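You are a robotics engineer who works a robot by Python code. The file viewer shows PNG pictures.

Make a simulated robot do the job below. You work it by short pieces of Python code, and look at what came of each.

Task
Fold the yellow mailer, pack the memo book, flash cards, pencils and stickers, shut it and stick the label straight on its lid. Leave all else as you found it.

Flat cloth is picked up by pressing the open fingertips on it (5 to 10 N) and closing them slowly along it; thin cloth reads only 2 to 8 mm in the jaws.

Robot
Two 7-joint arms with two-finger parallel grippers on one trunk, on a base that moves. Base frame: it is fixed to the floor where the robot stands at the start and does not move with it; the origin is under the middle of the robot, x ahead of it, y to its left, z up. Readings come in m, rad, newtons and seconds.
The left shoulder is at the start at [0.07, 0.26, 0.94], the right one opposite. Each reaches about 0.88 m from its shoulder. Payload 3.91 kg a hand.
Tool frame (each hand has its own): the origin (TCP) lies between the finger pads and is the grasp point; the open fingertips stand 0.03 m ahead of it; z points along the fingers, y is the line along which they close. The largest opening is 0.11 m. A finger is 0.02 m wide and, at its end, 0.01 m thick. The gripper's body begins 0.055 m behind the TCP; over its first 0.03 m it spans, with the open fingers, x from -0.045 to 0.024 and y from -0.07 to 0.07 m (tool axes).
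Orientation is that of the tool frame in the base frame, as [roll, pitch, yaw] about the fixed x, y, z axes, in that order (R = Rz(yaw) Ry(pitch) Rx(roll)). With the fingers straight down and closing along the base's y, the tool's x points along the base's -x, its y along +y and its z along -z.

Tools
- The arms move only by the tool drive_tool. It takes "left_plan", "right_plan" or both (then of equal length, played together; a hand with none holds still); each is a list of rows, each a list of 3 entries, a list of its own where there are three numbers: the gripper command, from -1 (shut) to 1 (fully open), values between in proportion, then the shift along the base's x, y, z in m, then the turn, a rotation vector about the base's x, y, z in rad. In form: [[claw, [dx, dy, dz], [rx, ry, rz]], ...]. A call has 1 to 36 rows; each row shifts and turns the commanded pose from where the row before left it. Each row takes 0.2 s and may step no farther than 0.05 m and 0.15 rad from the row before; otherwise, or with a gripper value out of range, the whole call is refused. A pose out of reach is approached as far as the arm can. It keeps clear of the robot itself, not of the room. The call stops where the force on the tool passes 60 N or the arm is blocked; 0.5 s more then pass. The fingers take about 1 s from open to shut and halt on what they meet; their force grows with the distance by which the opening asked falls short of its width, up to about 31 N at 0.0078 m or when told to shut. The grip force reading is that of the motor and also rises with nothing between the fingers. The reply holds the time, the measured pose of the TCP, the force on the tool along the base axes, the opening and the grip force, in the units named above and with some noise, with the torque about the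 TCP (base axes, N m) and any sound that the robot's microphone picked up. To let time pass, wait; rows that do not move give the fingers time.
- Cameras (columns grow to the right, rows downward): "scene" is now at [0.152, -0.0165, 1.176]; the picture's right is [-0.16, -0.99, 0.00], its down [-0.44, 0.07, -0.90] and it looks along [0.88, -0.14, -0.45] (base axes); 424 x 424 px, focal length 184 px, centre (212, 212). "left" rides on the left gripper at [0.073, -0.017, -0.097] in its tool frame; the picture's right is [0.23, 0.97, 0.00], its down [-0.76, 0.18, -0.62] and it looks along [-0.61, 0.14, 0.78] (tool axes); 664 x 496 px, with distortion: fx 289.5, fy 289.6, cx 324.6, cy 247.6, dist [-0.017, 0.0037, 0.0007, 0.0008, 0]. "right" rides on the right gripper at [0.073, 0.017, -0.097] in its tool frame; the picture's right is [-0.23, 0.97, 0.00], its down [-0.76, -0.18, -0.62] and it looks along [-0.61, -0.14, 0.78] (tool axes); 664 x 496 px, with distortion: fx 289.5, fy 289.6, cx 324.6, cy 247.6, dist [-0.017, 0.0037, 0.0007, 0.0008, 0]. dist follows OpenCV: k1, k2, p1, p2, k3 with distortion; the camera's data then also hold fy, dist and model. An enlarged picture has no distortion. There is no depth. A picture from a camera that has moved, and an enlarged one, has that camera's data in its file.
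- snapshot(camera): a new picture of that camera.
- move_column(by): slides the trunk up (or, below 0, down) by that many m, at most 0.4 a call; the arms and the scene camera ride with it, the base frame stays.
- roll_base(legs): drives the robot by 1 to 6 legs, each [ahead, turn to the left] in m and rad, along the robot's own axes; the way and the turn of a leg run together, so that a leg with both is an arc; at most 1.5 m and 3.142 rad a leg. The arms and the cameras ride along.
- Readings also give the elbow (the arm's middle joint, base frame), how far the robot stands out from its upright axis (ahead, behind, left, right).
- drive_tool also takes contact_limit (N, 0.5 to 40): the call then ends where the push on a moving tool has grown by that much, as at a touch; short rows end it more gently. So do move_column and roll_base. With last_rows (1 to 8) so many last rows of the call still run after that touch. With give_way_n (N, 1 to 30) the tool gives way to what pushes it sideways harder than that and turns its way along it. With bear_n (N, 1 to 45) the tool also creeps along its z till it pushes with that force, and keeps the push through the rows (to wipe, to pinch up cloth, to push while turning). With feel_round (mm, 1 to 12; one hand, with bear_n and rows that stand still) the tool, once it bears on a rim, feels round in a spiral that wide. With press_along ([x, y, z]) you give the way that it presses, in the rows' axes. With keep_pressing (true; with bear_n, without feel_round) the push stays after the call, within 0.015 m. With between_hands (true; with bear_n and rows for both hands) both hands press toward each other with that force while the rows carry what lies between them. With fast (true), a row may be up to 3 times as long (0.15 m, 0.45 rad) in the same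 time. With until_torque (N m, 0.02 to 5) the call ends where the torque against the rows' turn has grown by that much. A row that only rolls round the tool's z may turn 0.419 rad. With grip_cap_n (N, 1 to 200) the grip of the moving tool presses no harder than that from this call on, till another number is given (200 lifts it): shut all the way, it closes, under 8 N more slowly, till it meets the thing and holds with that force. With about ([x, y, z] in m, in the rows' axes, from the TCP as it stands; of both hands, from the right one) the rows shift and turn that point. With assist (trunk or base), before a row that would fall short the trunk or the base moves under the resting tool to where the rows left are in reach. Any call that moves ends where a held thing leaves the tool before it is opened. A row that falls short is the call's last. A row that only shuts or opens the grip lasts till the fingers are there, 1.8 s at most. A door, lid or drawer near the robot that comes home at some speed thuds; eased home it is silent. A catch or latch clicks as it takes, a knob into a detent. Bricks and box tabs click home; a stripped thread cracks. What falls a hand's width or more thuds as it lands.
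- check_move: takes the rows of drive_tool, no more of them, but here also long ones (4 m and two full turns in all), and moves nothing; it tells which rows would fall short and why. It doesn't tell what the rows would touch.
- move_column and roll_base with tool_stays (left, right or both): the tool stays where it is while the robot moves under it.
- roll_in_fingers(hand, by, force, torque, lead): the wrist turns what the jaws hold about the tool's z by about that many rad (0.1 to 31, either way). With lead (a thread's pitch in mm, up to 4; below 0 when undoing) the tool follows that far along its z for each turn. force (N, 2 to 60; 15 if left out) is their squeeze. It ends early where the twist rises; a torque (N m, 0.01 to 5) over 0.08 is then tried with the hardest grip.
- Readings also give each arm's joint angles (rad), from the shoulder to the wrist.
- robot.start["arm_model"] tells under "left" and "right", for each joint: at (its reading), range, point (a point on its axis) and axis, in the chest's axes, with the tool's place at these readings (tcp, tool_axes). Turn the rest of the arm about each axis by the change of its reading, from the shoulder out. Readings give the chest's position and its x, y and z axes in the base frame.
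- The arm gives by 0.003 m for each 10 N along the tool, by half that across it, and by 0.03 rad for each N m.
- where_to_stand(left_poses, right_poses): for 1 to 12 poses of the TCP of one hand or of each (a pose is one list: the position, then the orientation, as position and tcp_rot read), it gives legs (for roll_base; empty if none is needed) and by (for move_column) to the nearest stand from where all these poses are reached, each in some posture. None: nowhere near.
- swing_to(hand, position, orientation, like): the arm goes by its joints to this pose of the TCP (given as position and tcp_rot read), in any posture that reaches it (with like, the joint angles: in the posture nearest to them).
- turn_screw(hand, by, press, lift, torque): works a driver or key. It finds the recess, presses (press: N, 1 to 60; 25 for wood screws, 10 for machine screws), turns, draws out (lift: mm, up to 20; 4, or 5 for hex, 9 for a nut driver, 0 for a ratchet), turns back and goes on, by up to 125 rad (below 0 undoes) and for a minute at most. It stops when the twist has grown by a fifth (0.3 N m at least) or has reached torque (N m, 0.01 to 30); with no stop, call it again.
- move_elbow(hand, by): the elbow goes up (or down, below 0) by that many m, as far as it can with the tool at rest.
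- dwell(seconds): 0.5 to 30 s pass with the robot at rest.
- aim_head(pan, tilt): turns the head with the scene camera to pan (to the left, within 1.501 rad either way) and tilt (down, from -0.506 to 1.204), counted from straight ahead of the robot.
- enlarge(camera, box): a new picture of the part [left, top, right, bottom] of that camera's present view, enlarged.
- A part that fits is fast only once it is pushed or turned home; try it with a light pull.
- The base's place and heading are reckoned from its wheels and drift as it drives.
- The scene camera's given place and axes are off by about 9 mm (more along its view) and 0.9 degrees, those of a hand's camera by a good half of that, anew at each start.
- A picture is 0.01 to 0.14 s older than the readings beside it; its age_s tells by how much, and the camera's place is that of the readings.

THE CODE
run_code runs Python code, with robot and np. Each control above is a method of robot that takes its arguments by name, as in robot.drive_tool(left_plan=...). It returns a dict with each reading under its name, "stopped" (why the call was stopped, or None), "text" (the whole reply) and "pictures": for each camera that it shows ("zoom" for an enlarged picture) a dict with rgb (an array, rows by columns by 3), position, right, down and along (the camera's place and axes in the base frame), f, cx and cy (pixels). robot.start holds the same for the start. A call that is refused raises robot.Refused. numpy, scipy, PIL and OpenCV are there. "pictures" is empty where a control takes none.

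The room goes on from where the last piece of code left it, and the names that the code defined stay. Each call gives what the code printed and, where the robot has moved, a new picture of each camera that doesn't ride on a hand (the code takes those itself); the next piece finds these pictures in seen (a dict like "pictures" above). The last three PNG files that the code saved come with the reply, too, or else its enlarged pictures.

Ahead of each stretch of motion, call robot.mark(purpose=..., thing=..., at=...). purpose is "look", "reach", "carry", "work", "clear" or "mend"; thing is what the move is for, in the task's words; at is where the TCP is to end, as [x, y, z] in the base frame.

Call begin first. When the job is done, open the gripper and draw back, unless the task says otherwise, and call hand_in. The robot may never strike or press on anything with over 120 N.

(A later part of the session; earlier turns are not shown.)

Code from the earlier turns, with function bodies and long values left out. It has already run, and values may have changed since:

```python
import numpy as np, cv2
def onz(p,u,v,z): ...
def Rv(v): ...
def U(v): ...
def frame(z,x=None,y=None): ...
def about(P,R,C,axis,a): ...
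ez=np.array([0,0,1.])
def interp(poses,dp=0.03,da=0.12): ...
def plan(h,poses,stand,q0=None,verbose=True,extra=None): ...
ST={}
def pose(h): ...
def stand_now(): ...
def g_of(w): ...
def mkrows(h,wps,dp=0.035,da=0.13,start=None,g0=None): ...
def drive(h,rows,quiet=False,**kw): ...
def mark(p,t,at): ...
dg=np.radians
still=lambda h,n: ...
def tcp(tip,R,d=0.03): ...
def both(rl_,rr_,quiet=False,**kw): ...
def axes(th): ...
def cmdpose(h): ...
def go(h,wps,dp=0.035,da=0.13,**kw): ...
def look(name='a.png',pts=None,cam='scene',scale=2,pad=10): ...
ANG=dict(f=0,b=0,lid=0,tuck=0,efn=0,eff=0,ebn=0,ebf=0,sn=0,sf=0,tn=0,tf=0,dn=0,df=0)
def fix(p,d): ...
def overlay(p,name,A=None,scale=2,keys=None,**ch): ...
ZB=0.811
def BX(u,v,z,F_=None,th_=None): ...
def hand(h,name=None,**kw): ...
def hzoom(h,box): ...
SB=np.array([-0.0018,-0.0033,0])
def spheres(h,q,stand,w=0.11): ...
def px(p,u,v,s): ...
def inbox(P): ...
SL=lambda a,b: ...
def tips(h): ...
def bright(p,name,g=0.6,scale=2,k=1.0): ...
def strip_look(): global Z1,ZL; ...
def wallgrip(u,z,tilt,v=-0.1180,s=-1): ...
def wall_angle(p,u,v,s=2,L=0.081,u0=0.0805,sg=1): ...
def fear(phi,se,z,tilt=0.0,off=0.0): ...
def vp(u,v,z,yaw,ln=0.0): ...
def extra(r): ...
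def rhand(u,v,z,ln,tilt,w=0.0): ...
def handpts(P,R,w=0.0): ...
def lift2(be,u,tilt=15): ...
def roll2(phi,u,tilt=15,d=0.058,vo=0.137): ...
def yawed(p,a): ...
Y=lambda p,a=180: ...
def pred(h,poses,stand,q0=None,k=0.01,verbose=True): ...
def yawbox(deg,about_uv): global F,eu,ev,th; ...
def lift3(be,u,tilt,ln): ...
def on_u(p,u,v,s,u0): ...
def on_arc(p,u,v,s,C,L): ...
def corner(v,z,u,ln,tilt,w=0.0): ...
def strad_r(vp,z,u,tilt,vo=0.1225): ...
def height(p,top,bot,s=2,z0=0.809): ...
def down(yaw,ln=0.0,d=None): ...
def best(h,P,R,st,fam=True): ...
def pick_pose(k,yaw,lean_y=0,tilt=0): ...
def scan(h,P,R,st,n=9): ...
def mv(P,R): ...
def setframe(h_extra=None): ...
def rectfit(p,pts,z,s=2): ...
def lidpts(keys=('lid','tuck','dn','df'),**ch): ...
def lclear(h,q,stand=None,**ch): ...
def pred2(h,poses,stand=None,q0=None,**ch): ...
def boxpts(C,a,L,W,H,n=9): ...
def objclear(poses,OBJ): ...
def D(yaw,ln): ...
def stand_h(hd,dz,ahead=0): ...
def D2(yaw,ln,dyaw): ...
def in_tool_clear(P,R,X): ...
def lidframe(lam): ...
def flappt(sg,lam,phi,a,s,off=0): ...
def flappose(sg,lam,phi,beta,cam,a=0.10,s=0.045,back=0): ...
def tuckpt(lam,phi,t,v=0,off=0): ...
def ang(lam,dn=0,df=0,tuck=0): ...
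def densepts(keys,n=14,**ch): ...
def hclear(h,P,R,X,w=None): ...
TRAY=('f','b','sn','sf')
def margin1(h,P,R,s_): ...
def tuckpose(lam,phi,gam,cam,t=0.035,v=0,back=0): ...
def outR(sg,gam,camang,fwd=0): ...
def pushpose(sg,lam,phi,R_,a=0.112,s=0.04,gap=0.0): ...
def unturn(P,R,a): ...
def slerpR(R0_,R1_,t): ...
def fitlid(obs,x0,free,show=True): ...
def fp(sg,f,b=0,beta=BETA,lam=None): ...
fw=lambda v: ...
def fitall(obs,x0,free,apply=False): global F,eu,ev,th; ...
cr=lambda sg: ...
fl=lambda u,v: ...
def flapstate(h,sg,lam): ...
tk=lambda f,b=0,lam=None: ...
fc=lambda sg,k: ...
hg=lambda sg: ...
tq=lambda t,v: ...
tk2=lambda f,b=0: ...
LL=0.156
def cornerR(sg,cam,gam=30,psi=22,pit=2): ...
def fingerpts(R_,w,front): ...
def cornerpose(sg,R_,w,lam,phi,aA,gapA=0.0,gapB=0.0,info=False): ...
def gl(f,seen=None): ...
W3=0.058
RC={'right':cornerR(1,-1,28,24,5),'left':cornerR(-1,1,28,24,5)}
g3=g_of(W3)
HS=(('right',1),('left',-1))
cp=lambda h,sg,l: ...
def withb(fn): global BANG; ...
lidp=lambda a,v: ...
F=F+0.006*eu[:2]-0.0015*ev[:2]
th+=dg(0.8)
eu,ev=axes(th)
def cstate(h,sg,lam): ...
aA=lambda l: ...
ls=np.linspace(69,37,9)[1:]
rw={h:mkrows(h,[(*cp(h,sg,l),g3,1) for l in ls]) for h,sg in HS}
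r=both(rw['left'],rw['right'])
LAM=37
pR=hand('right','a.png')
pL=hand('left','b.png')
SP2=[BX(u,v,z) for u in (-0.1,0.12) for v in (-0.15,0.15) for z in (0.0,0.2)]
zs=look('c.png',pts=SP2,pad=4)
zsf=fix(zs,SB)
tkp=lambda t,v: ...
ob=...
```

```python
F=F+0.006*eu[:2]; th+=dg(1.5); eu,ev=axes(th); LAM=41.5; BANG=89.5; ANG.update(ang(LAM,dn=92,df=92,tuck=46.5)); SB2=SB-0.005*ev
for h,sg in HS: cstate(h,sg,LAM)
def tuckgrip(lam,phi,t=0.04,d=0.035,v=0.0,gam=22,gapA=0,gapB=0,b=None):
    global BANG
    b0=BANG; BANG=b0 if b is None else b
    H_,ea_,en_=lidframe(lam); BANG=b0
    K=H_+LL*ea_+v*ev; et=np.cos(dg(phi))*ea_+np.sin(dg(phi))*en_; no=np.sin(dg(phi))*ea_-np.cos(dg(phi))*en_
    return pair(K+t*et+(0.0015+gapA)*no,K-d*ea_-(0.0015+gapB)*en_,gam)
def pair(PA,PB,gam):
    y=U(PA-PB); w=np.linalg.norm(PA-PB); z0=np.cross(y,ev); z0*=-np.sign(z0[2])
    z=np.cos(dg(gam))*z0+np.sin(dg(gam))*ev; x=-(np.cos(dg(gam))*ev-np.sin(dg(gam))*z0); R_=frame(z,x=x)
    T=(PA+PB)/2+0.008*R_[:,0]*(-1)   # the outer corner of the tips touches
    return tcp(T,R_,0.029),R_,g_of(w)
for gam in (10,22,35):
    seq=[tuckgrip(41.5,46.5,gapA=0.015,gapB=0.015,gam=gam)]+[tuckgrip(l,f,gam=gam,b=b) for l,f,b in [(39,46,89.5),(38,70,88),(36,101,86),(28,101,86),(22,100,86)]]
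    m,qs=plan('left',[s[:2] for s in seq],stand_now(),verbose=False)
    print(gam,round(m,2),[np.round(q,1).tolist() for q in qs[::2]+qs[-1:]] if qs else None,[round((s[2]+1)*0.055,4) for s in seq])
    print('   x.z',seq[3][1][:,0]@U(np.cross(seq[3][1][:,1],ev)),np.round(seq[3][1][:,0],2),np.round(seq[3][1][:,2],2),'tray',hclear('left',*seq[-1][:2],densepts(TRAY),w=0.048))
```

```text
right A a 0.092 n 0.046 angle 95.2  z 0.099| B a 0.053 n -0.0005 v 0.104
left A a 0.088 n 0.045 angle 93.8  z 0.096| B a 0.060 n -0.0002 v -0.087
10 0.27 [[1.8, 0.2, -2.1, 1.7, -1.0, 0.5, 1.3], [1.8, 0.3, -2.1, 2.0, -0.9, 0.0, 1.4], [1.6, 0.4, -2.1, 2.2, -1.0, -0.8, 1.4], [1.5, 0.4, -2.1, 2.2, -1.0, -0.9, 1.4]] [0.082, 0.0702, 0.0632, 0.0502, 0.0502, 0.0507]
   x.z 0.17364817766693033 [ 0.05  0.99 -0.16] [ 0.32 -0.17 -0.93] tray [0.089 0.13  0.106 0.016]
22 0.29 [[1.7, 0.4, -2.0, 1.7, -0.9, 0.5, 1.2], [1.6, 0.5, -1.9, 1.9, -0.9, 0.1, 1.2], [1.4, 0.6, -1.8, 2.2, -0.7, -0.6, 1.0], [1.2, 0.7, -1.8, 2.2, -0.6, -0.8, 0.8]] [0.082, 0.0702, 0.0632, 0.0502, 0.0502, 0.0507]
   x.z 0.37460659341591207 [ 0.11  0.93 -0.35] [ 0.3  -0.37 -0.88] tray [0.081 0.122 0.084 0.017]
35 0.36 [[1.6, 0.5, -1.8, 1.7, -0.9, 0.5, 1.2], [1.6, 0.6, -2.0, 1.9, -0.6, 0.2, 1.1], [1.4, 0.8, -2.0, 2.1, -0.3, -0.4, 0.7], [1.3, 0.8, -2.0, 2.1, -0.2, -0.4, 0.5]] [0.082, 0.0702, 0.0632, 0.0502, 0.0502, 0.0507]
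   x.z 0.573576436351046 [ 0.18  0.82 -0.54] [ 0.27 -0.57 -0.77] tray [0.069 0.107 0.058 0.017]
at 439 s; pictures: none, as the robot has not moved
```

```python
TG=lambda *a,**k: tuckgrip(*a,gam=25,**k)
PL,RL=cmdpose('left'); PR,RR=cmdpose('right')
ap=TG(41.5,46.5,gapA=0.014,gapB=0.014); s0=TG(40,46.5,gapA=0.003)
Rm=slerpR(RL,ap[1],0.5)
wl=[(PL-0.03*RL[:,2]-0.006*ev,RL,g3),(tcp(BX(0.02,-0.125,0.185),Rm),Rm,g_of(0.068)),(ap[0]-0.06*ev+0.022*ez,ap[1],g_of(0.076)),(ap[0],ap[1],g_of(0.076))]
X=densepts(('lid','tuck','dn','df')+TRAY)
path,_=interp([w[:2] for w in wl],dp=0.008,da=0.05); print('left',np.min([hclear('left',*p_,X,w=0.068) for p_ in path],0))
pred2('left',wl)
B=PR+fingerpts(RR,W3,False); Bc=B[[0,8]].mean(0); sgn=np.sign(np.cross(ez,eu)@ev)
P1,R1=about(PR,RR,Bc,ez,sgn*dg(6.5)); print('A moves',np.round(inbox(P1+fingerpts(R1,W3,True)[0])-inbox(PR+fingerpts(RR,W3,True)[0]),4))
rl=mkrows('left',wl,dp=0.03,da=0.12,start=(PL,RL)); rr=mkrows('right',[(P1,R1,g3,2)],start=(PR,RR))
t=both(rl,rr,check=True)
if 'every row is in reach' in t:
    mark('reach','tuck flap of the mailer',s0[0])
    r=both(rl,rr); extra(r)
    pR=hand('right','a.png'); pL=hand('left','b.png')
    zs=look('c.png',pts=SP2,pad=4); overlay(fix(zs,SB2),'c.png',scale=2.4,keys=('lid','tuck','f'))
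```

```text
left [0.049 0.088 0.07  0.012]
1 [ 1.39  0.75 -1.64  1.61 -1.04  0.21  0.19] elbow [0.44 0.6  1.26] board (0.451, 21) lid (0.057, 22)
2 [ 1.51  0.72 -1.63  1.65 -1.25  0.34  0.55] elbow [0.45 0.59 1.29] board (0.455, 22) lid (0.091, 20)
3 [ 1.54  0.56 -1.63  1.66 -1.32  0.46  1.  ] elbow [0.49 0.55 1.3 ] board (0.383, 22) lid (0.095, 20)
4 [ 1.51  0.45 -1.65  1.67 -1.23  0.4   1.12] elbow [0.52 0.52 1.29] board (0.322, 22) lid (0.067, 23)
least: board (0.322, 22) lid (0.03, 22) err 0.000
A moves [-0.0033  0.0054  0.    ]
check both 11 every row is in reach
t=442.7 stopped=None
 left p=[0.6211 0.2361 1.0279] e=[-2.817  0.423  1.712] F=[0.7, -0.7, 0.2] T=[-0.02, 0.01, 0.01] open=0.0756 gf=0.1
   q=[ 1.56  0.46 -1.73  1.69 -1.15  0.44  1.15] elbow=[0.51 0.51 1.3 ]
 right p=[0.6614 0.1107 0.9496] e=[ 2.847 -0.403  2.15 ] F=[1.3, 0.5, 0.9] T=[0.07, -0.05, -0.08] open=0.0582 gf=0.9
   q=[ 1.63  0.3  -2.17  1.89 -0.5  -0.22 -2.  ] elbow=[ 0.69 -0.21  1.31]
 chest z 1.312 base [0.1861, 0.0395, 0.212] | left joints allow a turn about the tool's z of: [4.363, -1.92] | right joints allow a turn about the tool's z of: [5.236, -1.047]
[]
at 443 s; pictures: scene, a.png, b.png, c.png
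```

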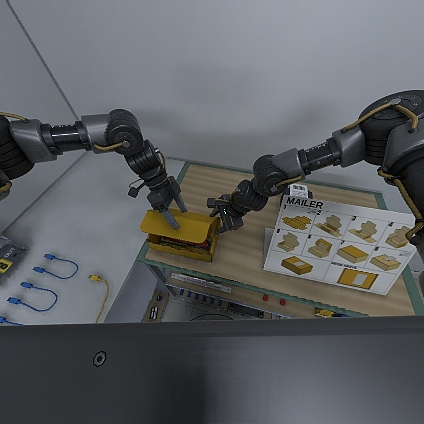

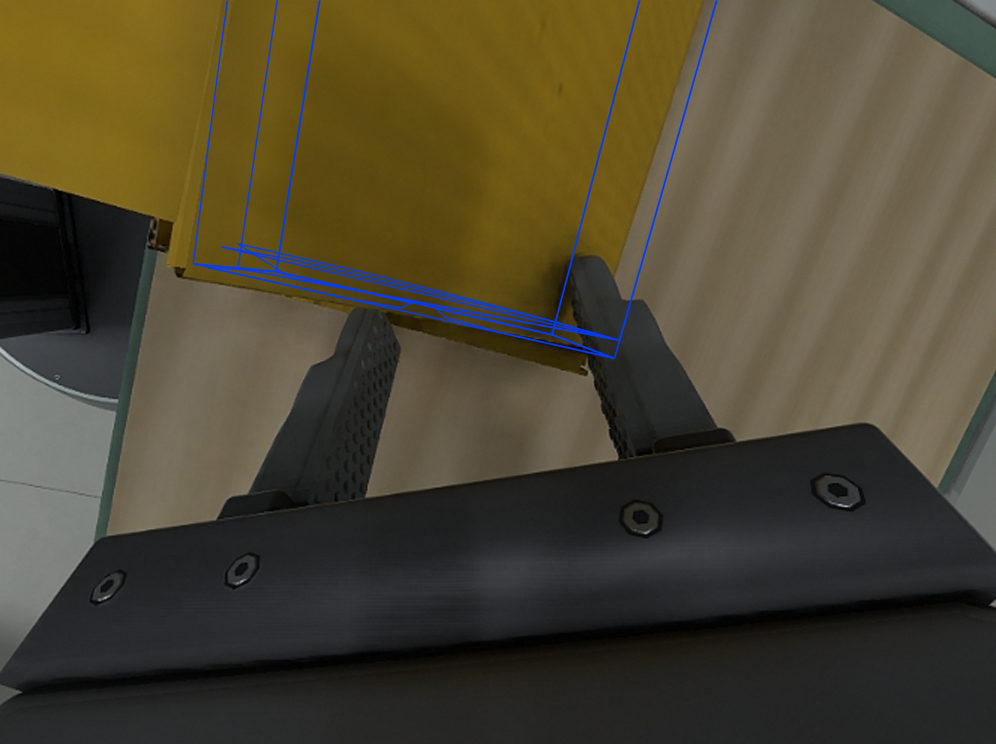

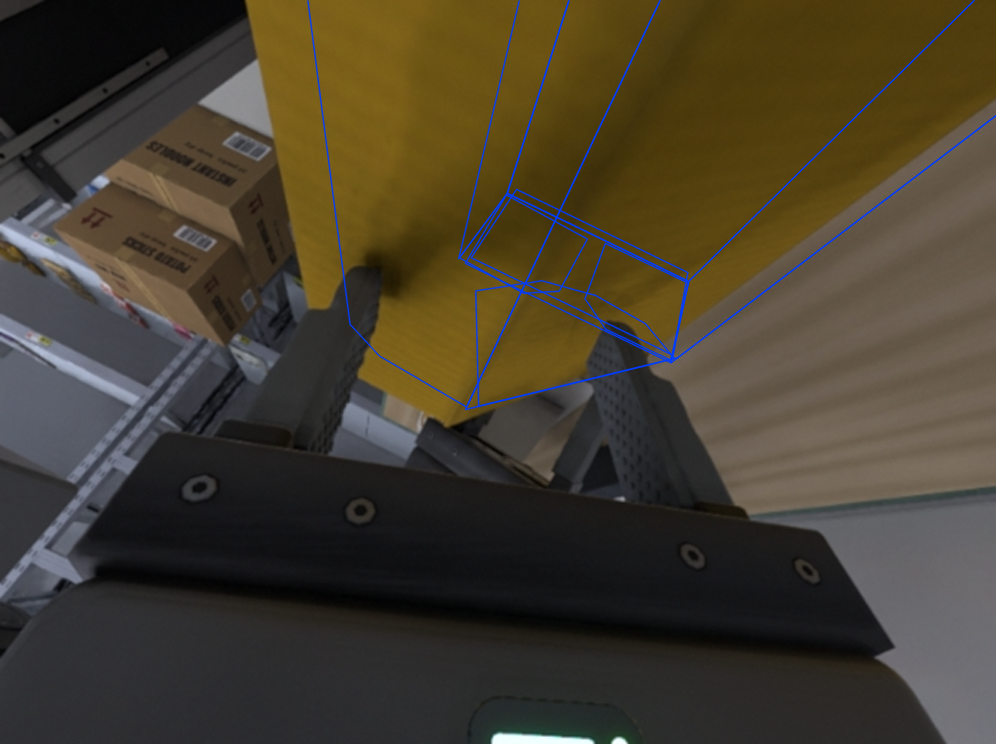

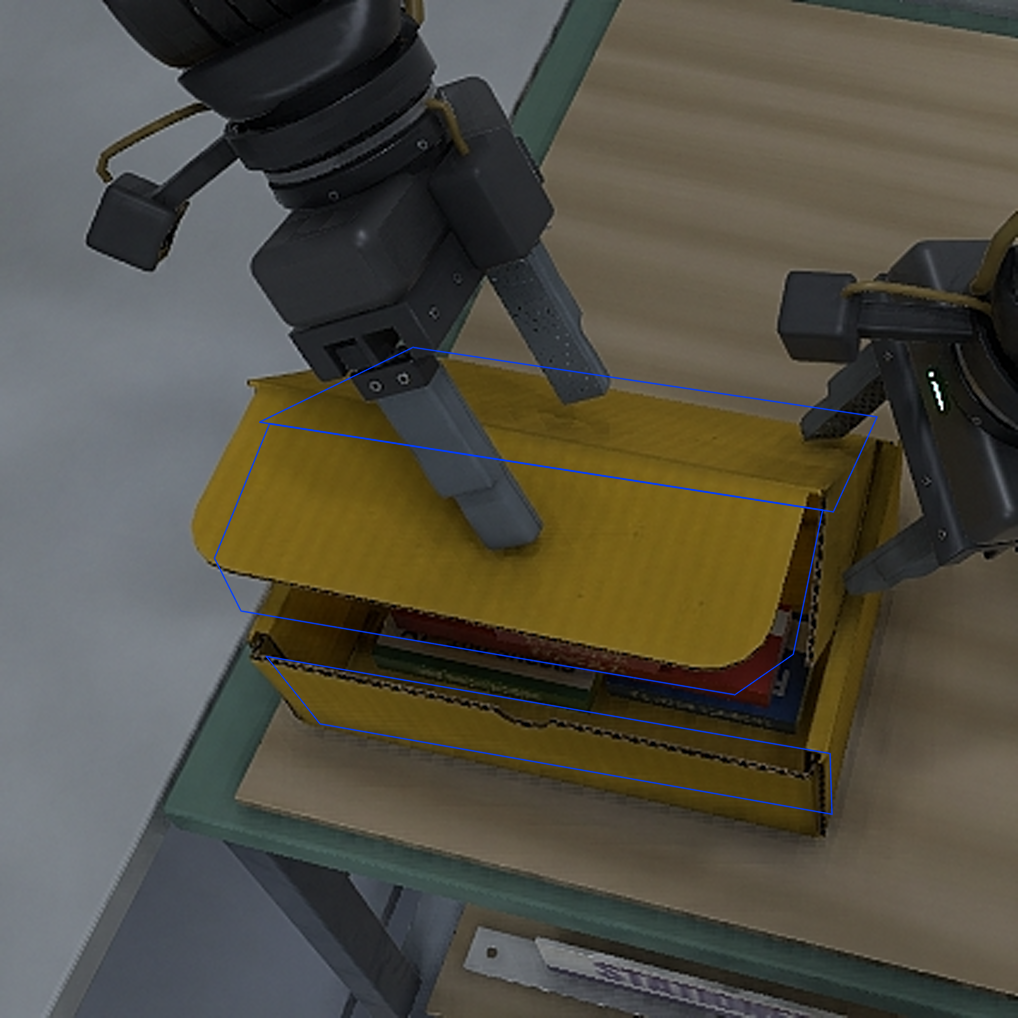

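```python
zsf=fix(zs,SB2)
ob=[(px(pR,178,272,1.5),lidp(LL,0.11)),(px(pR,152,250,1.5),fw(0.12)),(px(pR,585,372,1.5),lambda q:BX(-0.080,0.123,0.08)),(px(pL,447,425,1.5),lidp(LL,0.11)),
    (px(zsf,249,381,2.4),lidp(LL,-0.11)),(px(zsf,824,492,2.4),lidp(LL,0.11)),(px(zsf,252,651,2.4),fw(-0.12)),(px(zsf,822,777,2.4),fw(0.12)),(px(zsf,823,835,2.4),lambda q:BX(0.080,0.122,0)),(px(zsf,880,441,2.4),lidp(0,0.112)),
    (px(zsf,715,668,2.4),tkp(0.078,0.085)),(px(zsf,225,572,2.4),tkp(0.078,-0.09))]
o=fitall(ob,dict(lam=48,b=90,tuck=46),['lam','b','du','dv','yaw','tuck'],apply=True)
LAM=o['lam']; BANG=o['b']; PHI=o['tuck']; ANG.update(ang(LAM,dn=89,df=89,tuck=PHI))
cstate('right',1,LAM)
def lstate(lam):
    P,R=pose('left'); w=ST['left_opening']; H_,ea_,en_=lidframe(lam); K=H_+LL*ea_; k=np.sign(R[:,1]@eu)
    pa=P+R@[0.008,k*w/2,0.029]; pb=P+R@[0.008,-k*w/2,0.029]; d=pa-K
    print('front finger: t %.4f phi %.1f v %.3f z %.3f | rear: d %.4f gap %.4f'%(np.hypot(d@ea_,d@en_),np.degrees(np.arctan2(d@en_,d@ea_)+0.0015/np.hypot(d@ea_,d@en_)),d@ev,pa[2]-ZB,-(pb-K)@ea_,-(pb-K)@en_-0.0015))
lstate(LAM)
overlay(zsf,'c.png',scale=2.4,keys=('lid','tuck','f','df','dn')); overlay(pL,'b.png',scale=1.5); print(F,np.degrees(th))
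```

```text
{'lam': 48.3685, 'b': 90.6695, 'du': 0.0059, 'dv': 0.0007, 'yaw': -2.436, 'tuck': 50.1574} resid mm [-0.6 -3.2  2.9  0.  -0.3 -0.8  2.8  3.   3.4  0.2  1.6 -0.1  2.   2.1 -0.9  0.3  1.9  2.4  1.3 -0.4 -3.7  2.2 -2.3  0.2]
right A a 0.078 n 0.046 angle 89.6  z 0.099| B a 0.057 n -0.0009 v 0.086
front finger: t 0.0429 phi 48.4 v 0.003 z 0.200 | rear: d 0.0349 gap 0.0068
[0.6448 0.2314] -182.02039394134502
at 443 s; pictures: c.png, b.png
```

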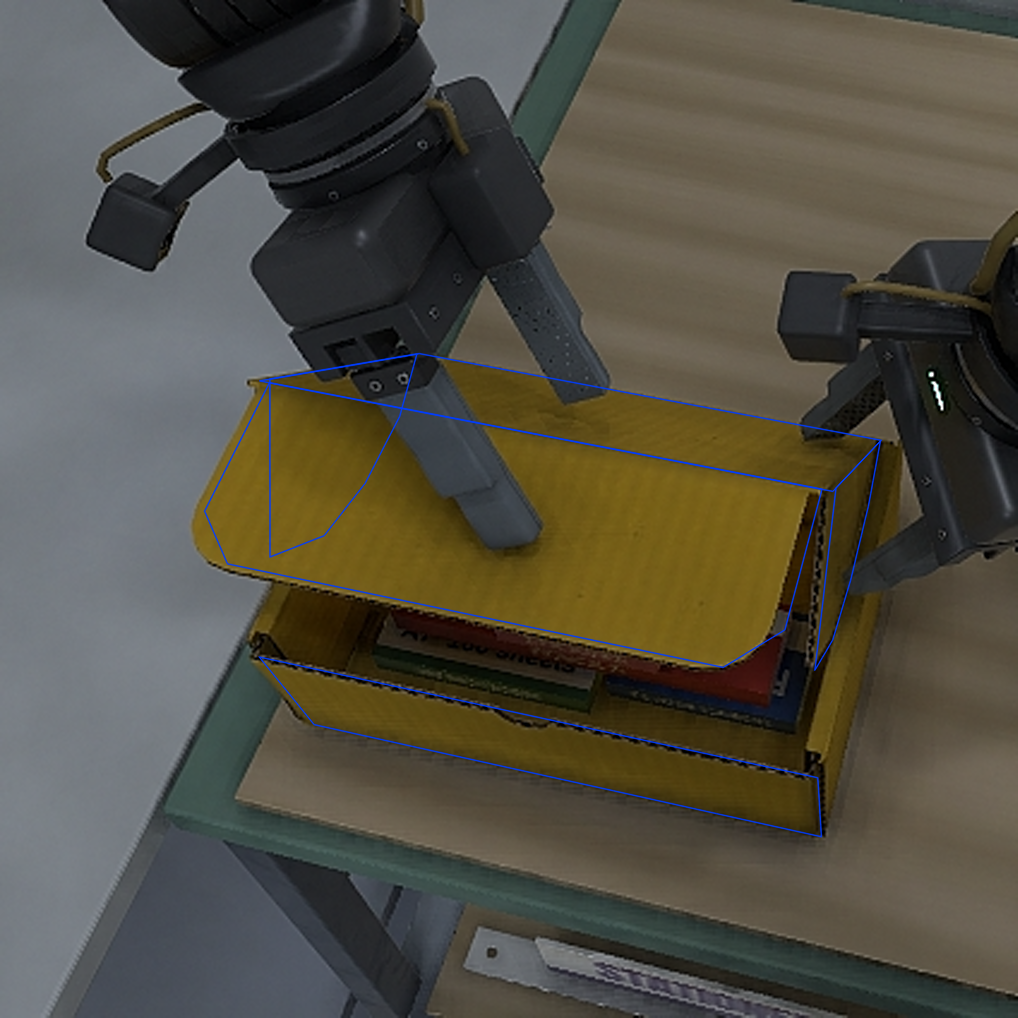

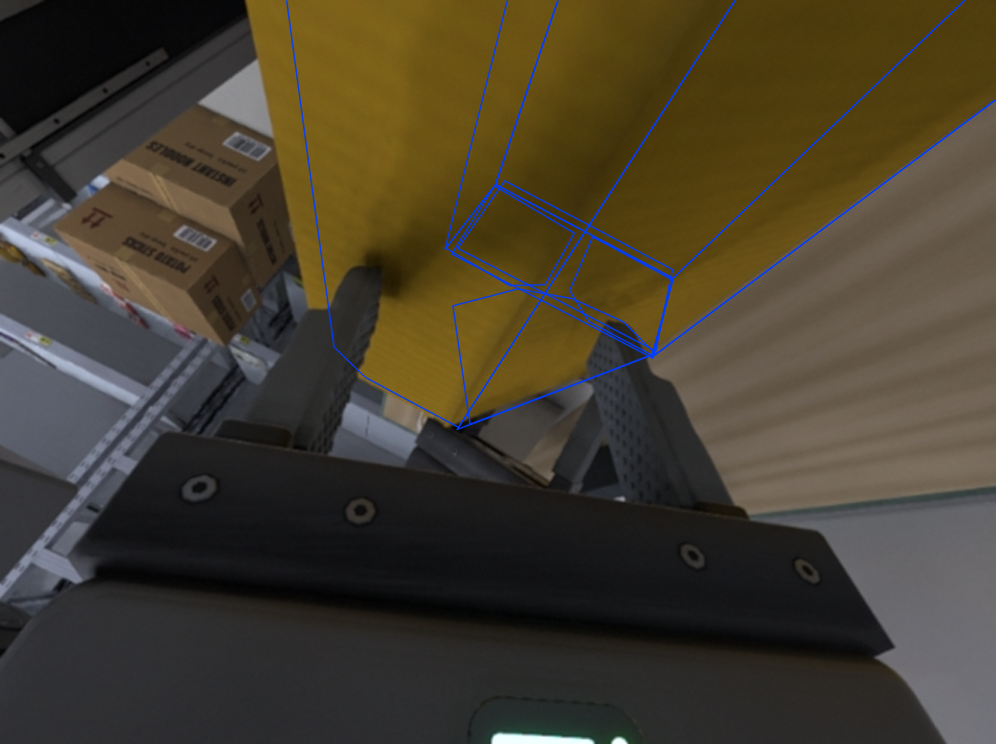

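```python
LL=0.157
w0=ST['left_opening']
seqA=[TG(46.5,50,t=0.042),TG(42.5,52,t=0.042),TG(38,55,t=0.042)]
print([round((s[2]+1)*0.055,4) for s in seqA],w0)
gA=g_of(0.0705)
Rst=Rv(U(np.cross(-ez,-ev))*dg(22))@frame(-ez,x=-ev); Rst=Rv(U(np.cross(-ez,eu))*dg(2))@Rst
PR,RR=cmdpose('right')
Rm=slerpR(RR,Rst,0.6)
wr=[(PR-0.022*RR[:,2]+0.006*ev,RR,g3),(tcp(BX(-0.075,0.105,0.135),Rm),Rm,g_of(0.03)),(tcp(BX(-0.116,0.04,0.10),Rst),Rst,-1),(tcp(BX(-0.112,0.008,0.056),Rst),Rst,-1),(tcp(BX(-0.1035,0.005,0.055),Rst),Rst,-1,2)]
A2=ang(38,dn=89,df=89,tuck=55); X=densepts(('lid','tuck','dn','df')+TRAY,**A2)
for i,w in enumerate((0.058,0.04,0.012,0.0,0.0)):
    path,_=interp(([(PR,RR)]+[w_[:2] for w_ in wr])[i:i+2],dp=0.006,da=0.05); print(i,np.min([hclear('right',*p_,X,w=w) for p_ in path],0))
q=pred2('right',wr,**A2)
def armgap(ql,qr):
    A=spheres('left',ql,stand_now()); B=spheres('right',qr,stand_now()); d=np.linalg.norm(A[:,None,:3]-B[None,:,:3],axis=2)-A[:,None,3]-B[None,:,3]; return round(float(d.min()),3),np.unravel_index(d.argmin(),d.shape)
ql=pred2('left',seqA[-1:],**A2); print(armgap(ql,q))
rl=mkrows('left',[(s[0],s[1],gA,1) for s in seqA]); rr=still('right',3)+mkrows('right',wr,dp=0.028,da=0.12,start=(PR,RR))
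t=both(rl,rr,check=True)
```

```text
[0.0711, 0.0706, 0.0698] 0.0756
0 [0.039 0.076 0.074 0.001]
1 [0.055 0.098 0.092 0.005]
2 [0.052 0.112 0.14  0.025]
3 [0.018 0.076 0.113 0.022]
4 [0.011 0.07  0.107 0.013]
1 [ 1.66  0.35 -2.16  1.95 -0.53 -0.23 -1.99] elbow [ 0.69 -0.23  1.33] board (0.054, 13) lid (0.066, 19)
2 [ 1.65  0.29 -2.09  1.7  -0.65 -0.01 -1.71] elbow [ 0.69 -0.2   1.33] board (0.077, 13) lid (0.072, 19)
3 [ 1.54  0.08 -2.05  1.26 -0.72  0.18 -1.61] elbow [ 0.68 -0.12  1.29] board (0.113, 11) lid (0.064, 19)
4 [ 1.44 -0.04 -2.08  1.06 -0.69  0.2  -1.66] elbow [ 0.66 -0.08  1.25] board (0.079, 11) lid (0.027, 19)
5 [ 1.44 -0.04 -2.07  1.09 -0.69  0.18 -1.65] elbow [ 0.66 -0.08  1.25] board (0.077, 11) lid (0.022, 19)
least: board (0.054, 13) lid (0.022, 19) err 0.000
1 [ 1.52  0.53 -1.74  1.88 -1.06  0.21  1.15] elbow [0.5  0.54 1.29] board (0.327, 22) lid (0.053, 23)
least: board (0.322, 22) lid (0.053, 23) err 0.000
(0.072, (np.int64(21), np.int64(16)))
check both 15 every row is in reach
at 443 s; pictures: scene
```

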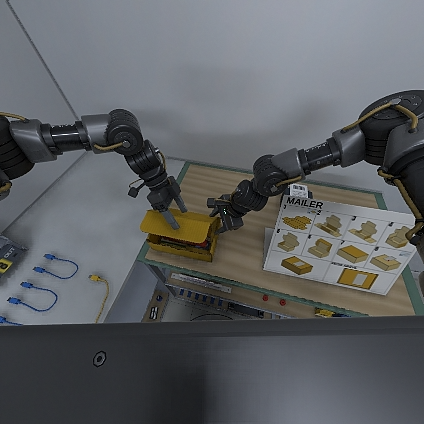

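```python
Rst=Rv(U(np.cross(-ez,-ev))*dg(22))@frame(-ez,x=-ev); Rst=Rv(U(np.cross(-ez,eu))*dg(10))@Rst
Rm=slerpR(RR,Rst,0.6)
wr=[(PR-0.022*RR[:,2]+0.008*ev,RR,g3),(tcp(BX(-0.075,0.11,0.142),Rm),Rm,g_of(0.03)),(tcp(BX(-0.113,0.045,0.105),Rst),Rst,-1),(tcp(BX(-0.110,0.010,0.062),Rst),Rst,-1),(tcp(BX(-0.100,0.005,0.058),Rst),Rst,-1,2)]
for i,w in enumerate((0.058,0.04,0.012,0.0,0.0)):
    path,_=interp(([(PR,RR)]+[w_[:2] for w_ in wr])[i:i+2],dp=0.006,da=0.05); print(i,np.min([hclear('right',*p_,X,w=w) for p_ in path],0))
q=pred2('right',wr,**A2); print(armgap(ql,q))
rr=mkrows('right',wr,dp=0.028,da=0.12,start=(PR,RR))
mark('work','lid of the mailer',seqA[-1][0])
r=drive('left',rl); extra(r); lstate(38)
pL=hand('left','b.png',**A2); zs=look('c.png',pts=SP2,pad=4); overlay(fix(zs,SB2),'c.png',scale=2.4,keys=('lid','tuck','f'),**A2)
```

```text
0 [0.039 0.076 0.074 0.001]
1 [0.063 0.1   0.092 0.009]
2 [0.068 0.126 0.153 0.029]
3 [0.033 0.09  0.126 0.019]
4 [0.024 0.081 0.117 0.009]
1 [ 1.66  0.36 -2.16  1.96 -0.53 -0.23 -1.99] elbow [ 0.69 -0.23  1.33] board (0.053, 13) lid (0.068, 19)
2 [ 1.66  0.3  -2.07  1.66 -0.67  0.11 -1.72] elbow [ 0.69 -0.21  1.33] board (0.081, 13) lid (0.086, 19)
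3 [ 1.54  0.07 -2.05  1.15 -0.74  0.38 -1.63] elbow [ 0.68 -0.12  1.28] board (0.111, 11) lid (0.079, 19)
4 [ 1.44 -0.07 -2.09  0.92 -0.71  0.43 -1.67] elbow [ 0.66 -0.07  1.25] board (0.078, 11) lid (0.043, 19)
5 [ 1.43 -0.07 -2.08  0.95 -0.71  0.4  -1.66] elbow [ 0.66 -0.07  1.24] board (0.075, 11) lid (0.035, 19)
least: board (0.053, 13) lid (0.035, 19) err 0.000
(0.081, (np.int64(21), np.int64(19)))
t=443.8 stopped=None
 left p=[0.5975 0.2386 1.0032] e=[-2.994  0.432  1.597] F=[-1.0, 1.4, 1.5] T=[0.02, 0.06, 0.0] open=0.0708 gf=1.0
   q=[ 1.53  0.53 -1.75  1.88 -1.05  0.21  1.15] elbow=[0.5  0.54 1.29]
 chest z 1.312 base [0.1861, 0.0395, 0.212] | left joints allow a turn about the tool's z of: [4.363, -1.92]
[]
front finger: t 0.0423 phi 54.6 v -0.001 z 0.168 | rear: d 0.0354 gap 0.0007
at 444 s; pictures: scene, b.png, c.png
```

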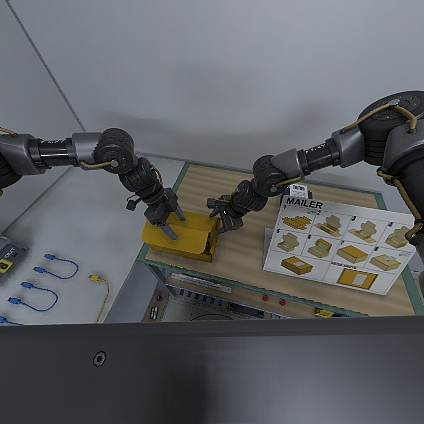

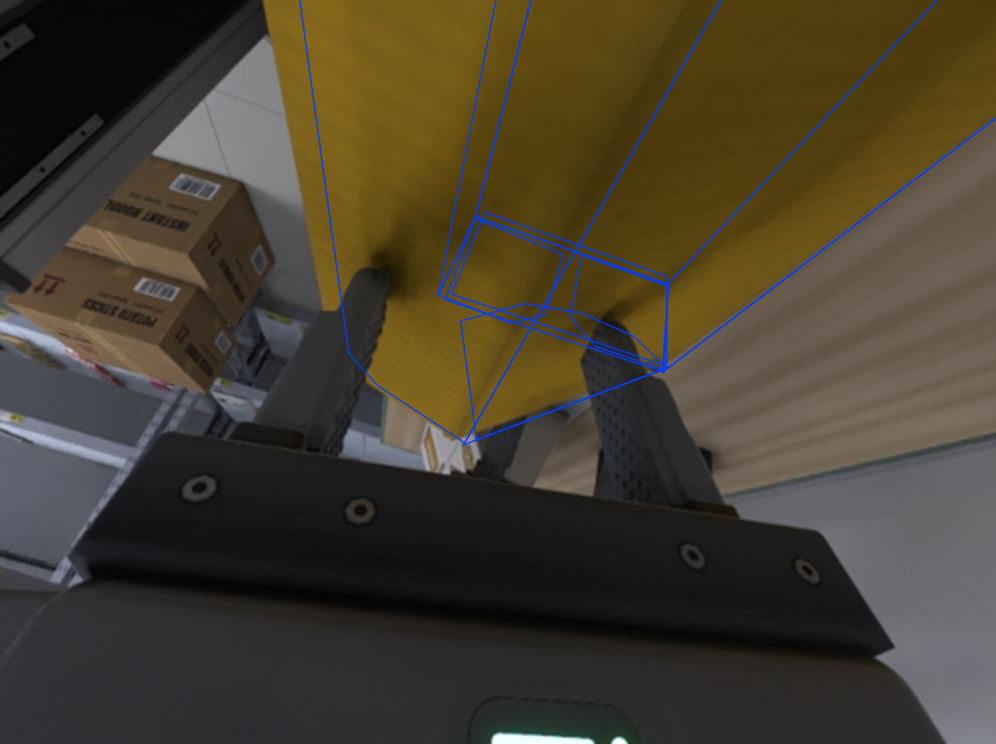

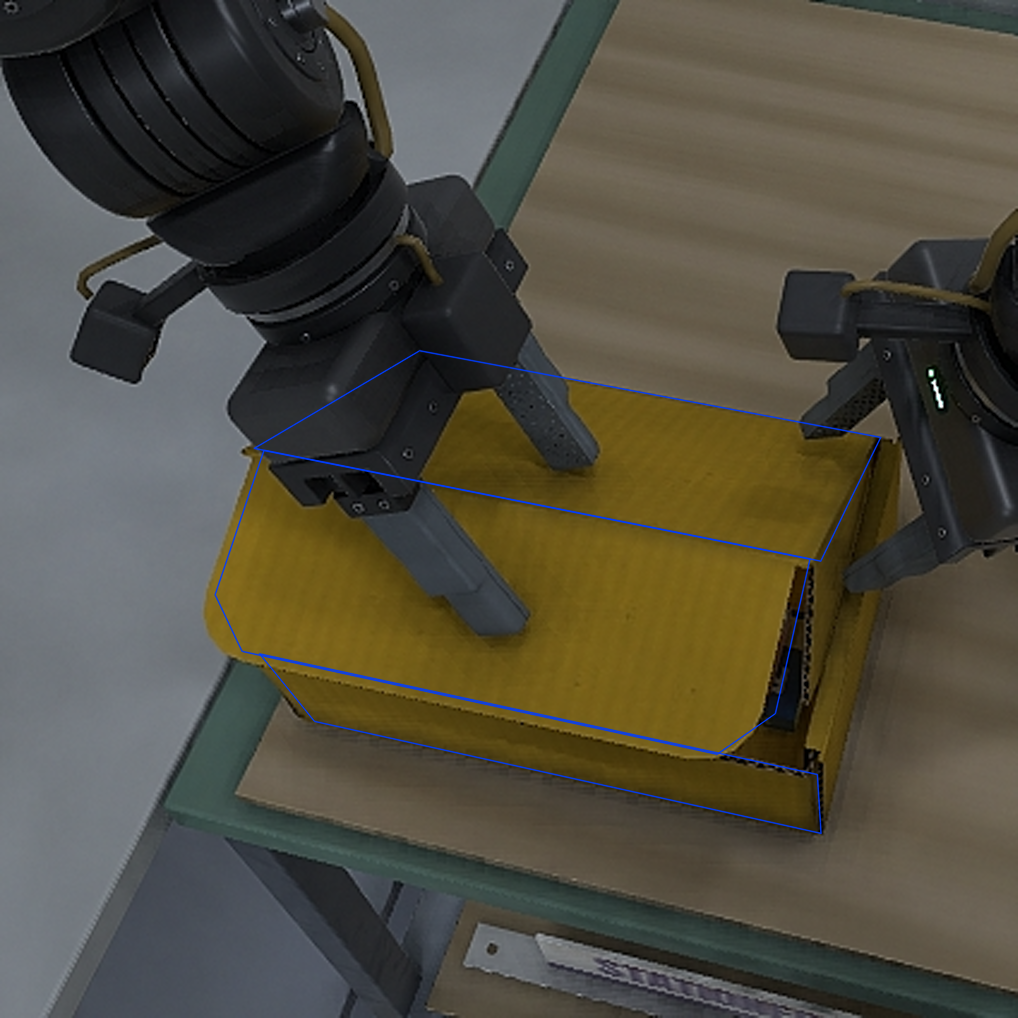

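```python
LAM=38; ANG.update(A2)
mark('reach','back wall of the mailer, to steady it',wr[-1][0])
r=go('right',wr[:4],dp=0.028,da=0.12); extra(r)
pR=hand('right','a.png'); print(tips('right'))
```

```text
t=446.6 stopped=None
 right p=[0.7585 0.2021 0.9008] e=[-2.953 -0.381  1.467] F=[-0.2, 0.1, -0.5] T=[0.01, 0.0, 0.01] open=0.0001 gf=24.3
   q=[ 1.45 -0.07 -2.13  0.94 -0.67  0.44 -1.64] elbow=[ 0.66 -0.08  1.25]
 chest z 1.312 base [0.1861, 0.0395, 0.212] | right joints allow a turn about the tool's z of: [6.109, -1.745]
[]
[array([-0.1053,  0.014 ,  0.0632]), array([-0.1142,  0.014 ,  0.0617])]
at 447 s; pictures: scene, a.png
```

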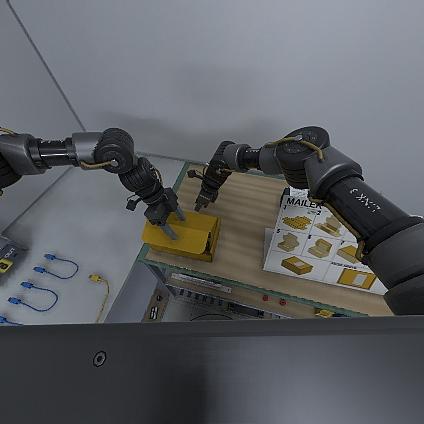

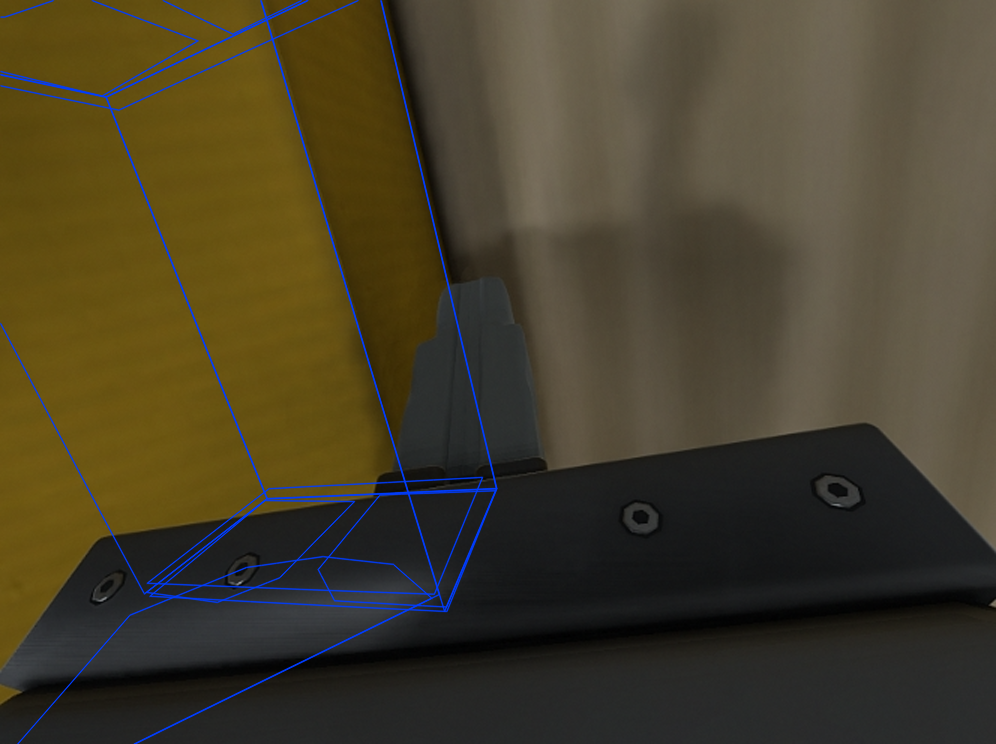

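```python
seqB=[TG(l,f,t=0.042,b=b) for l,f,b in [(37.5,66,90),(37,76,89),(36,85,87.8),(35,93,86.6),(34,100.5,85.7)]]
print([round((s[2]+1)*0.055,4) for s in seqB])
rr=mkrows('right',[wr[-1]]); rl=still('left',1)+mkrows('left',[(s[0],s[1],s[2],1) for s in seqB],da=0.148,start=cmdpose('left'))
t=both(rl,rr,check=True)
mark('work','tuck flap of the mailer',seqB[-1][0])
r=both(rl,rr); extra(r)
BANG=85.7; LAM=34; ANG.update(ang(LAM,dn=89,df=89,tuck=100)); lstate(LAM); print(tips('right'))
pR=hand('right','a.png'); pL=hand('left','b.png'); zs=look('c.png',pts=SP2,pad=4); overlay(fix(zs,SB2),'c.png',scale=2.4,keys=('lid','tuck','f'))
```

```text
[0.0663, 0.0627, 0.059, 0.0554, 0.0518]
check both 6 every row is in reach
t=448.2 stopped=None
 left p=[0.5934 0.2377 0.9784] e=[2.726 0.398 1.372] F=[-4.0, -0.7, 3.2] T=[-0.04, 0.14, 0.01] open=0.0517 gf=1.1
   q=[ 1.37  0.68 -1.74  2.18 -0.82 -0.45  0.95] elbow=[0.45 0.58 1.24]
 right p=[0.7505 0.2128 0.8968] e=[-2.962 -0.372  1.468] F=[2.2, -0.5, -1.1] T=[0.01, -0.13, -0.03] open=0.0001 gf=24.3
   q=[ 1.44 -0.09 -2.13  0.94 -0.68  0.42 -1.63] elbow=[ 0.66 -0.06  1.25]
 chest z 1.312 base [0.1861, 0.0395, 0.212] | left joints allow a turn about the tool's z of: [3.84, -2.094] | right joints allow a turn about the tool's z of: [5.934, -1.745]
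[]
front finger: t 0.0434 phi 99.4 v 0.000 z 0.130 | rear: d 0.0346 gap -0.0018
[array([-0.0971,  0.0038,  0.0591]), array([-0.1061,  0.0038,  0.0575])]
at 448 s; pictures: scene, a.png, b.png, c.png
```

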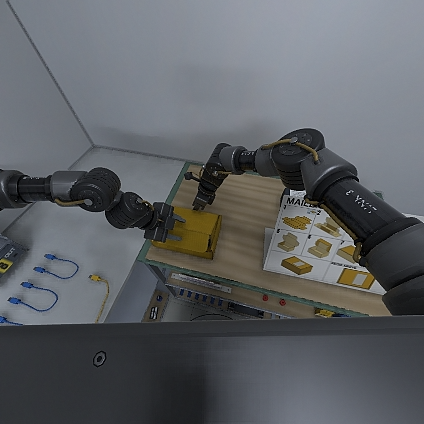

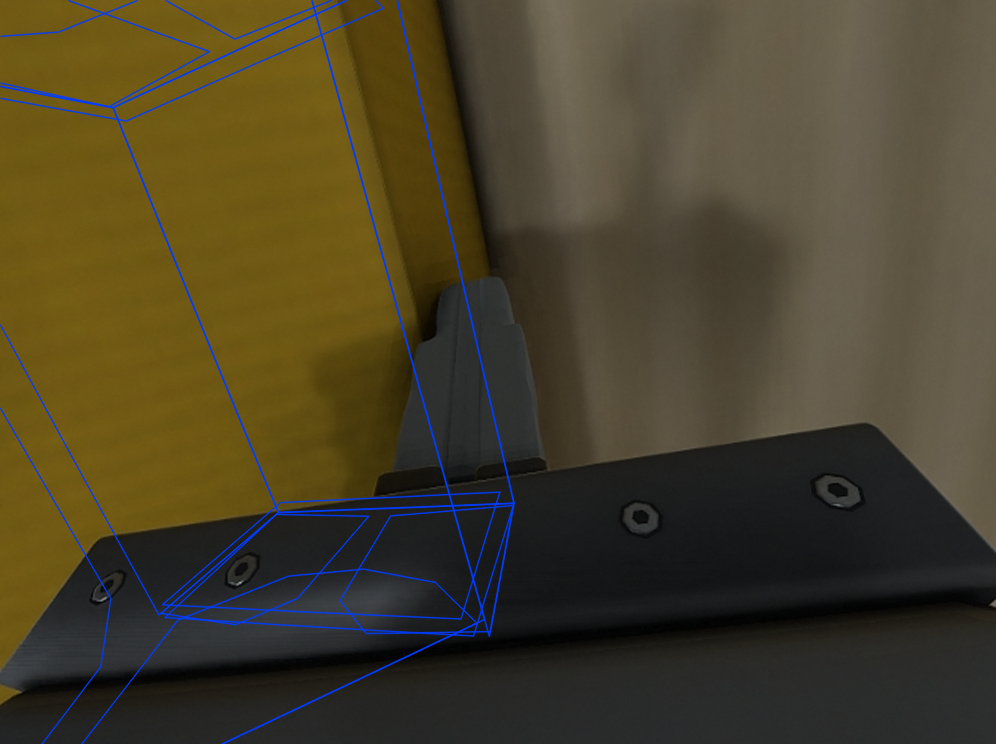

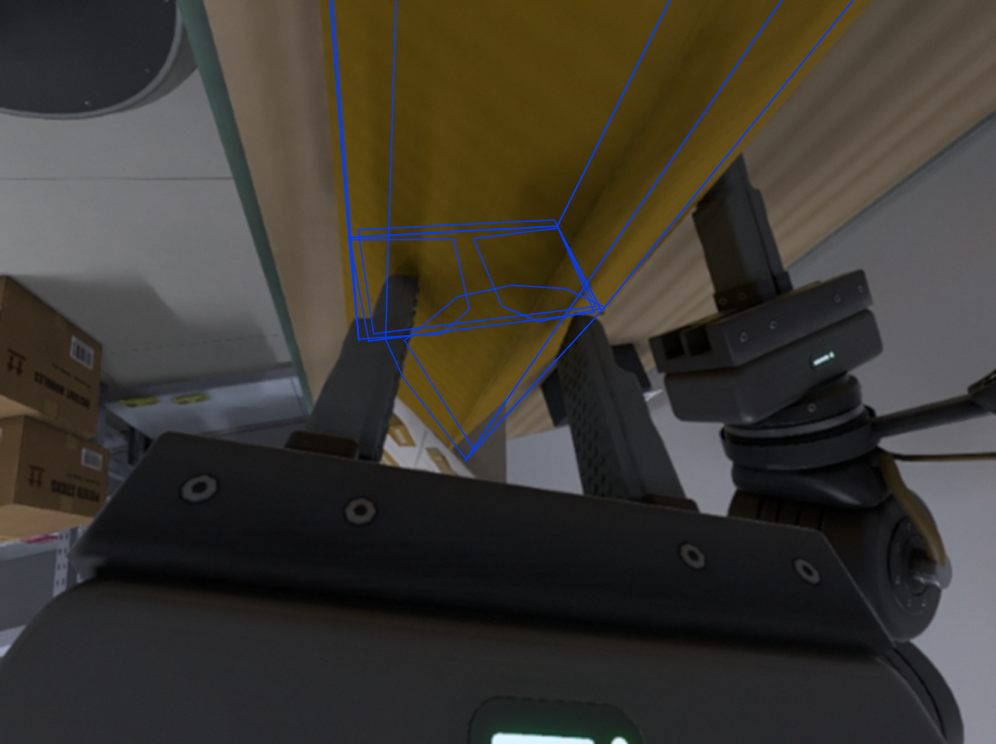

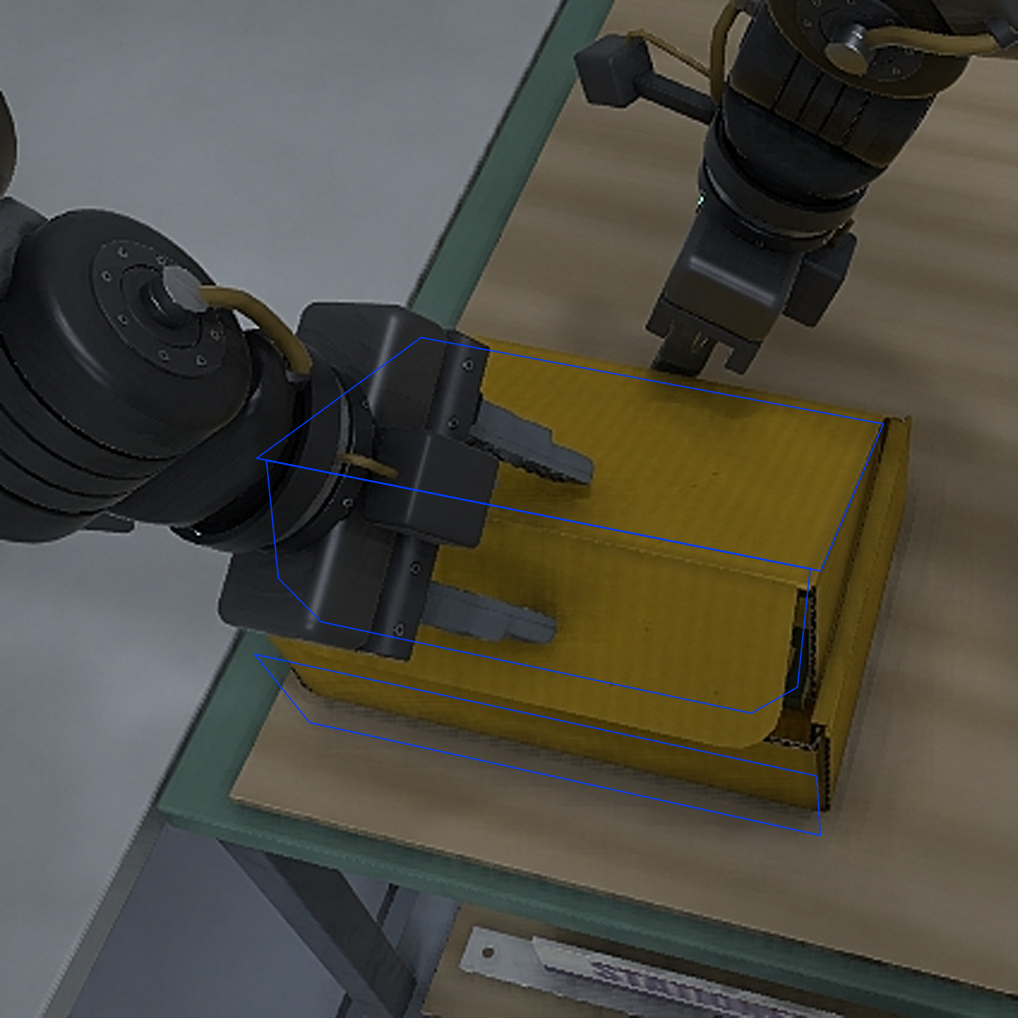

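```python
zsf=fix(zs,SB2)
z2=look('a.png',pts=[BX(u,v,z) for u in (0.0,0.1) for v in (0.0,0.13) for z in (0.0,0.16)],pad=3); bright(z2,'a.png',g=0.55,scale=2.6)
zL=hzoom('left',[170,0,450,330]); bright(zL,'b.png',g=0.5,scale=1.8)
ob=[(px(zsf,815,588,2.4),lidp(LL,0.11)),(px(zsf,884,420,2.4),lidp(0,0.112)),(px(zsf,826,746,2.4),fw(0.12)),(px(zsf,828,808,2.4),lambda q:BX(0.080,0.122,0)),(px(zsf,307,697,2.4),lambda q:BX(0.080,-0.122,0)),
    (px(zsf,740,747,2.4),tkp(0.078,0.085)),(px(zsf,908,418,2.4),lambda q:BX(-0.080,0.123,0.08)),(px(pL,463,443,1.5),lidp(LL,0.11))]
o=fitall(ob,dict(lam=30,b=90,tuck=90),['lam','b','du','dv','yaw','tuck'])
print([np.round(inbox(onz(*px(pR,*q,1.5),0.8105)),4) for q in [(437,0),(492,270)]],[np.round(inbox(onz(*px(pR,*q,1.5),0.893)),4) for q in [(343,0),(415,330)]])
```

```text
{'lam': 29.5108, 'b': 90.0028, 'du': -0.0123, 'dv': -0.0011, 'yaw': 0.3002, 'tuck': 89.9071} resid mm [-0.4 -0.4  0.5 -4.2 -0.6 -0.3  1.4  1.2  2.   1.3 -3.7 -1.5  0.5 -1.2 -3.8  2. ]
[array([-0.0946, -0.1073, -0.0005]), array([-0.0938, -0.0028, -0.0005])] [array([-0.0933, -0.0756,  0.082 ]), array([-0.0891,  0.0037,  0.082 ])]
at 448 s; pictures: a.png, b.png
```

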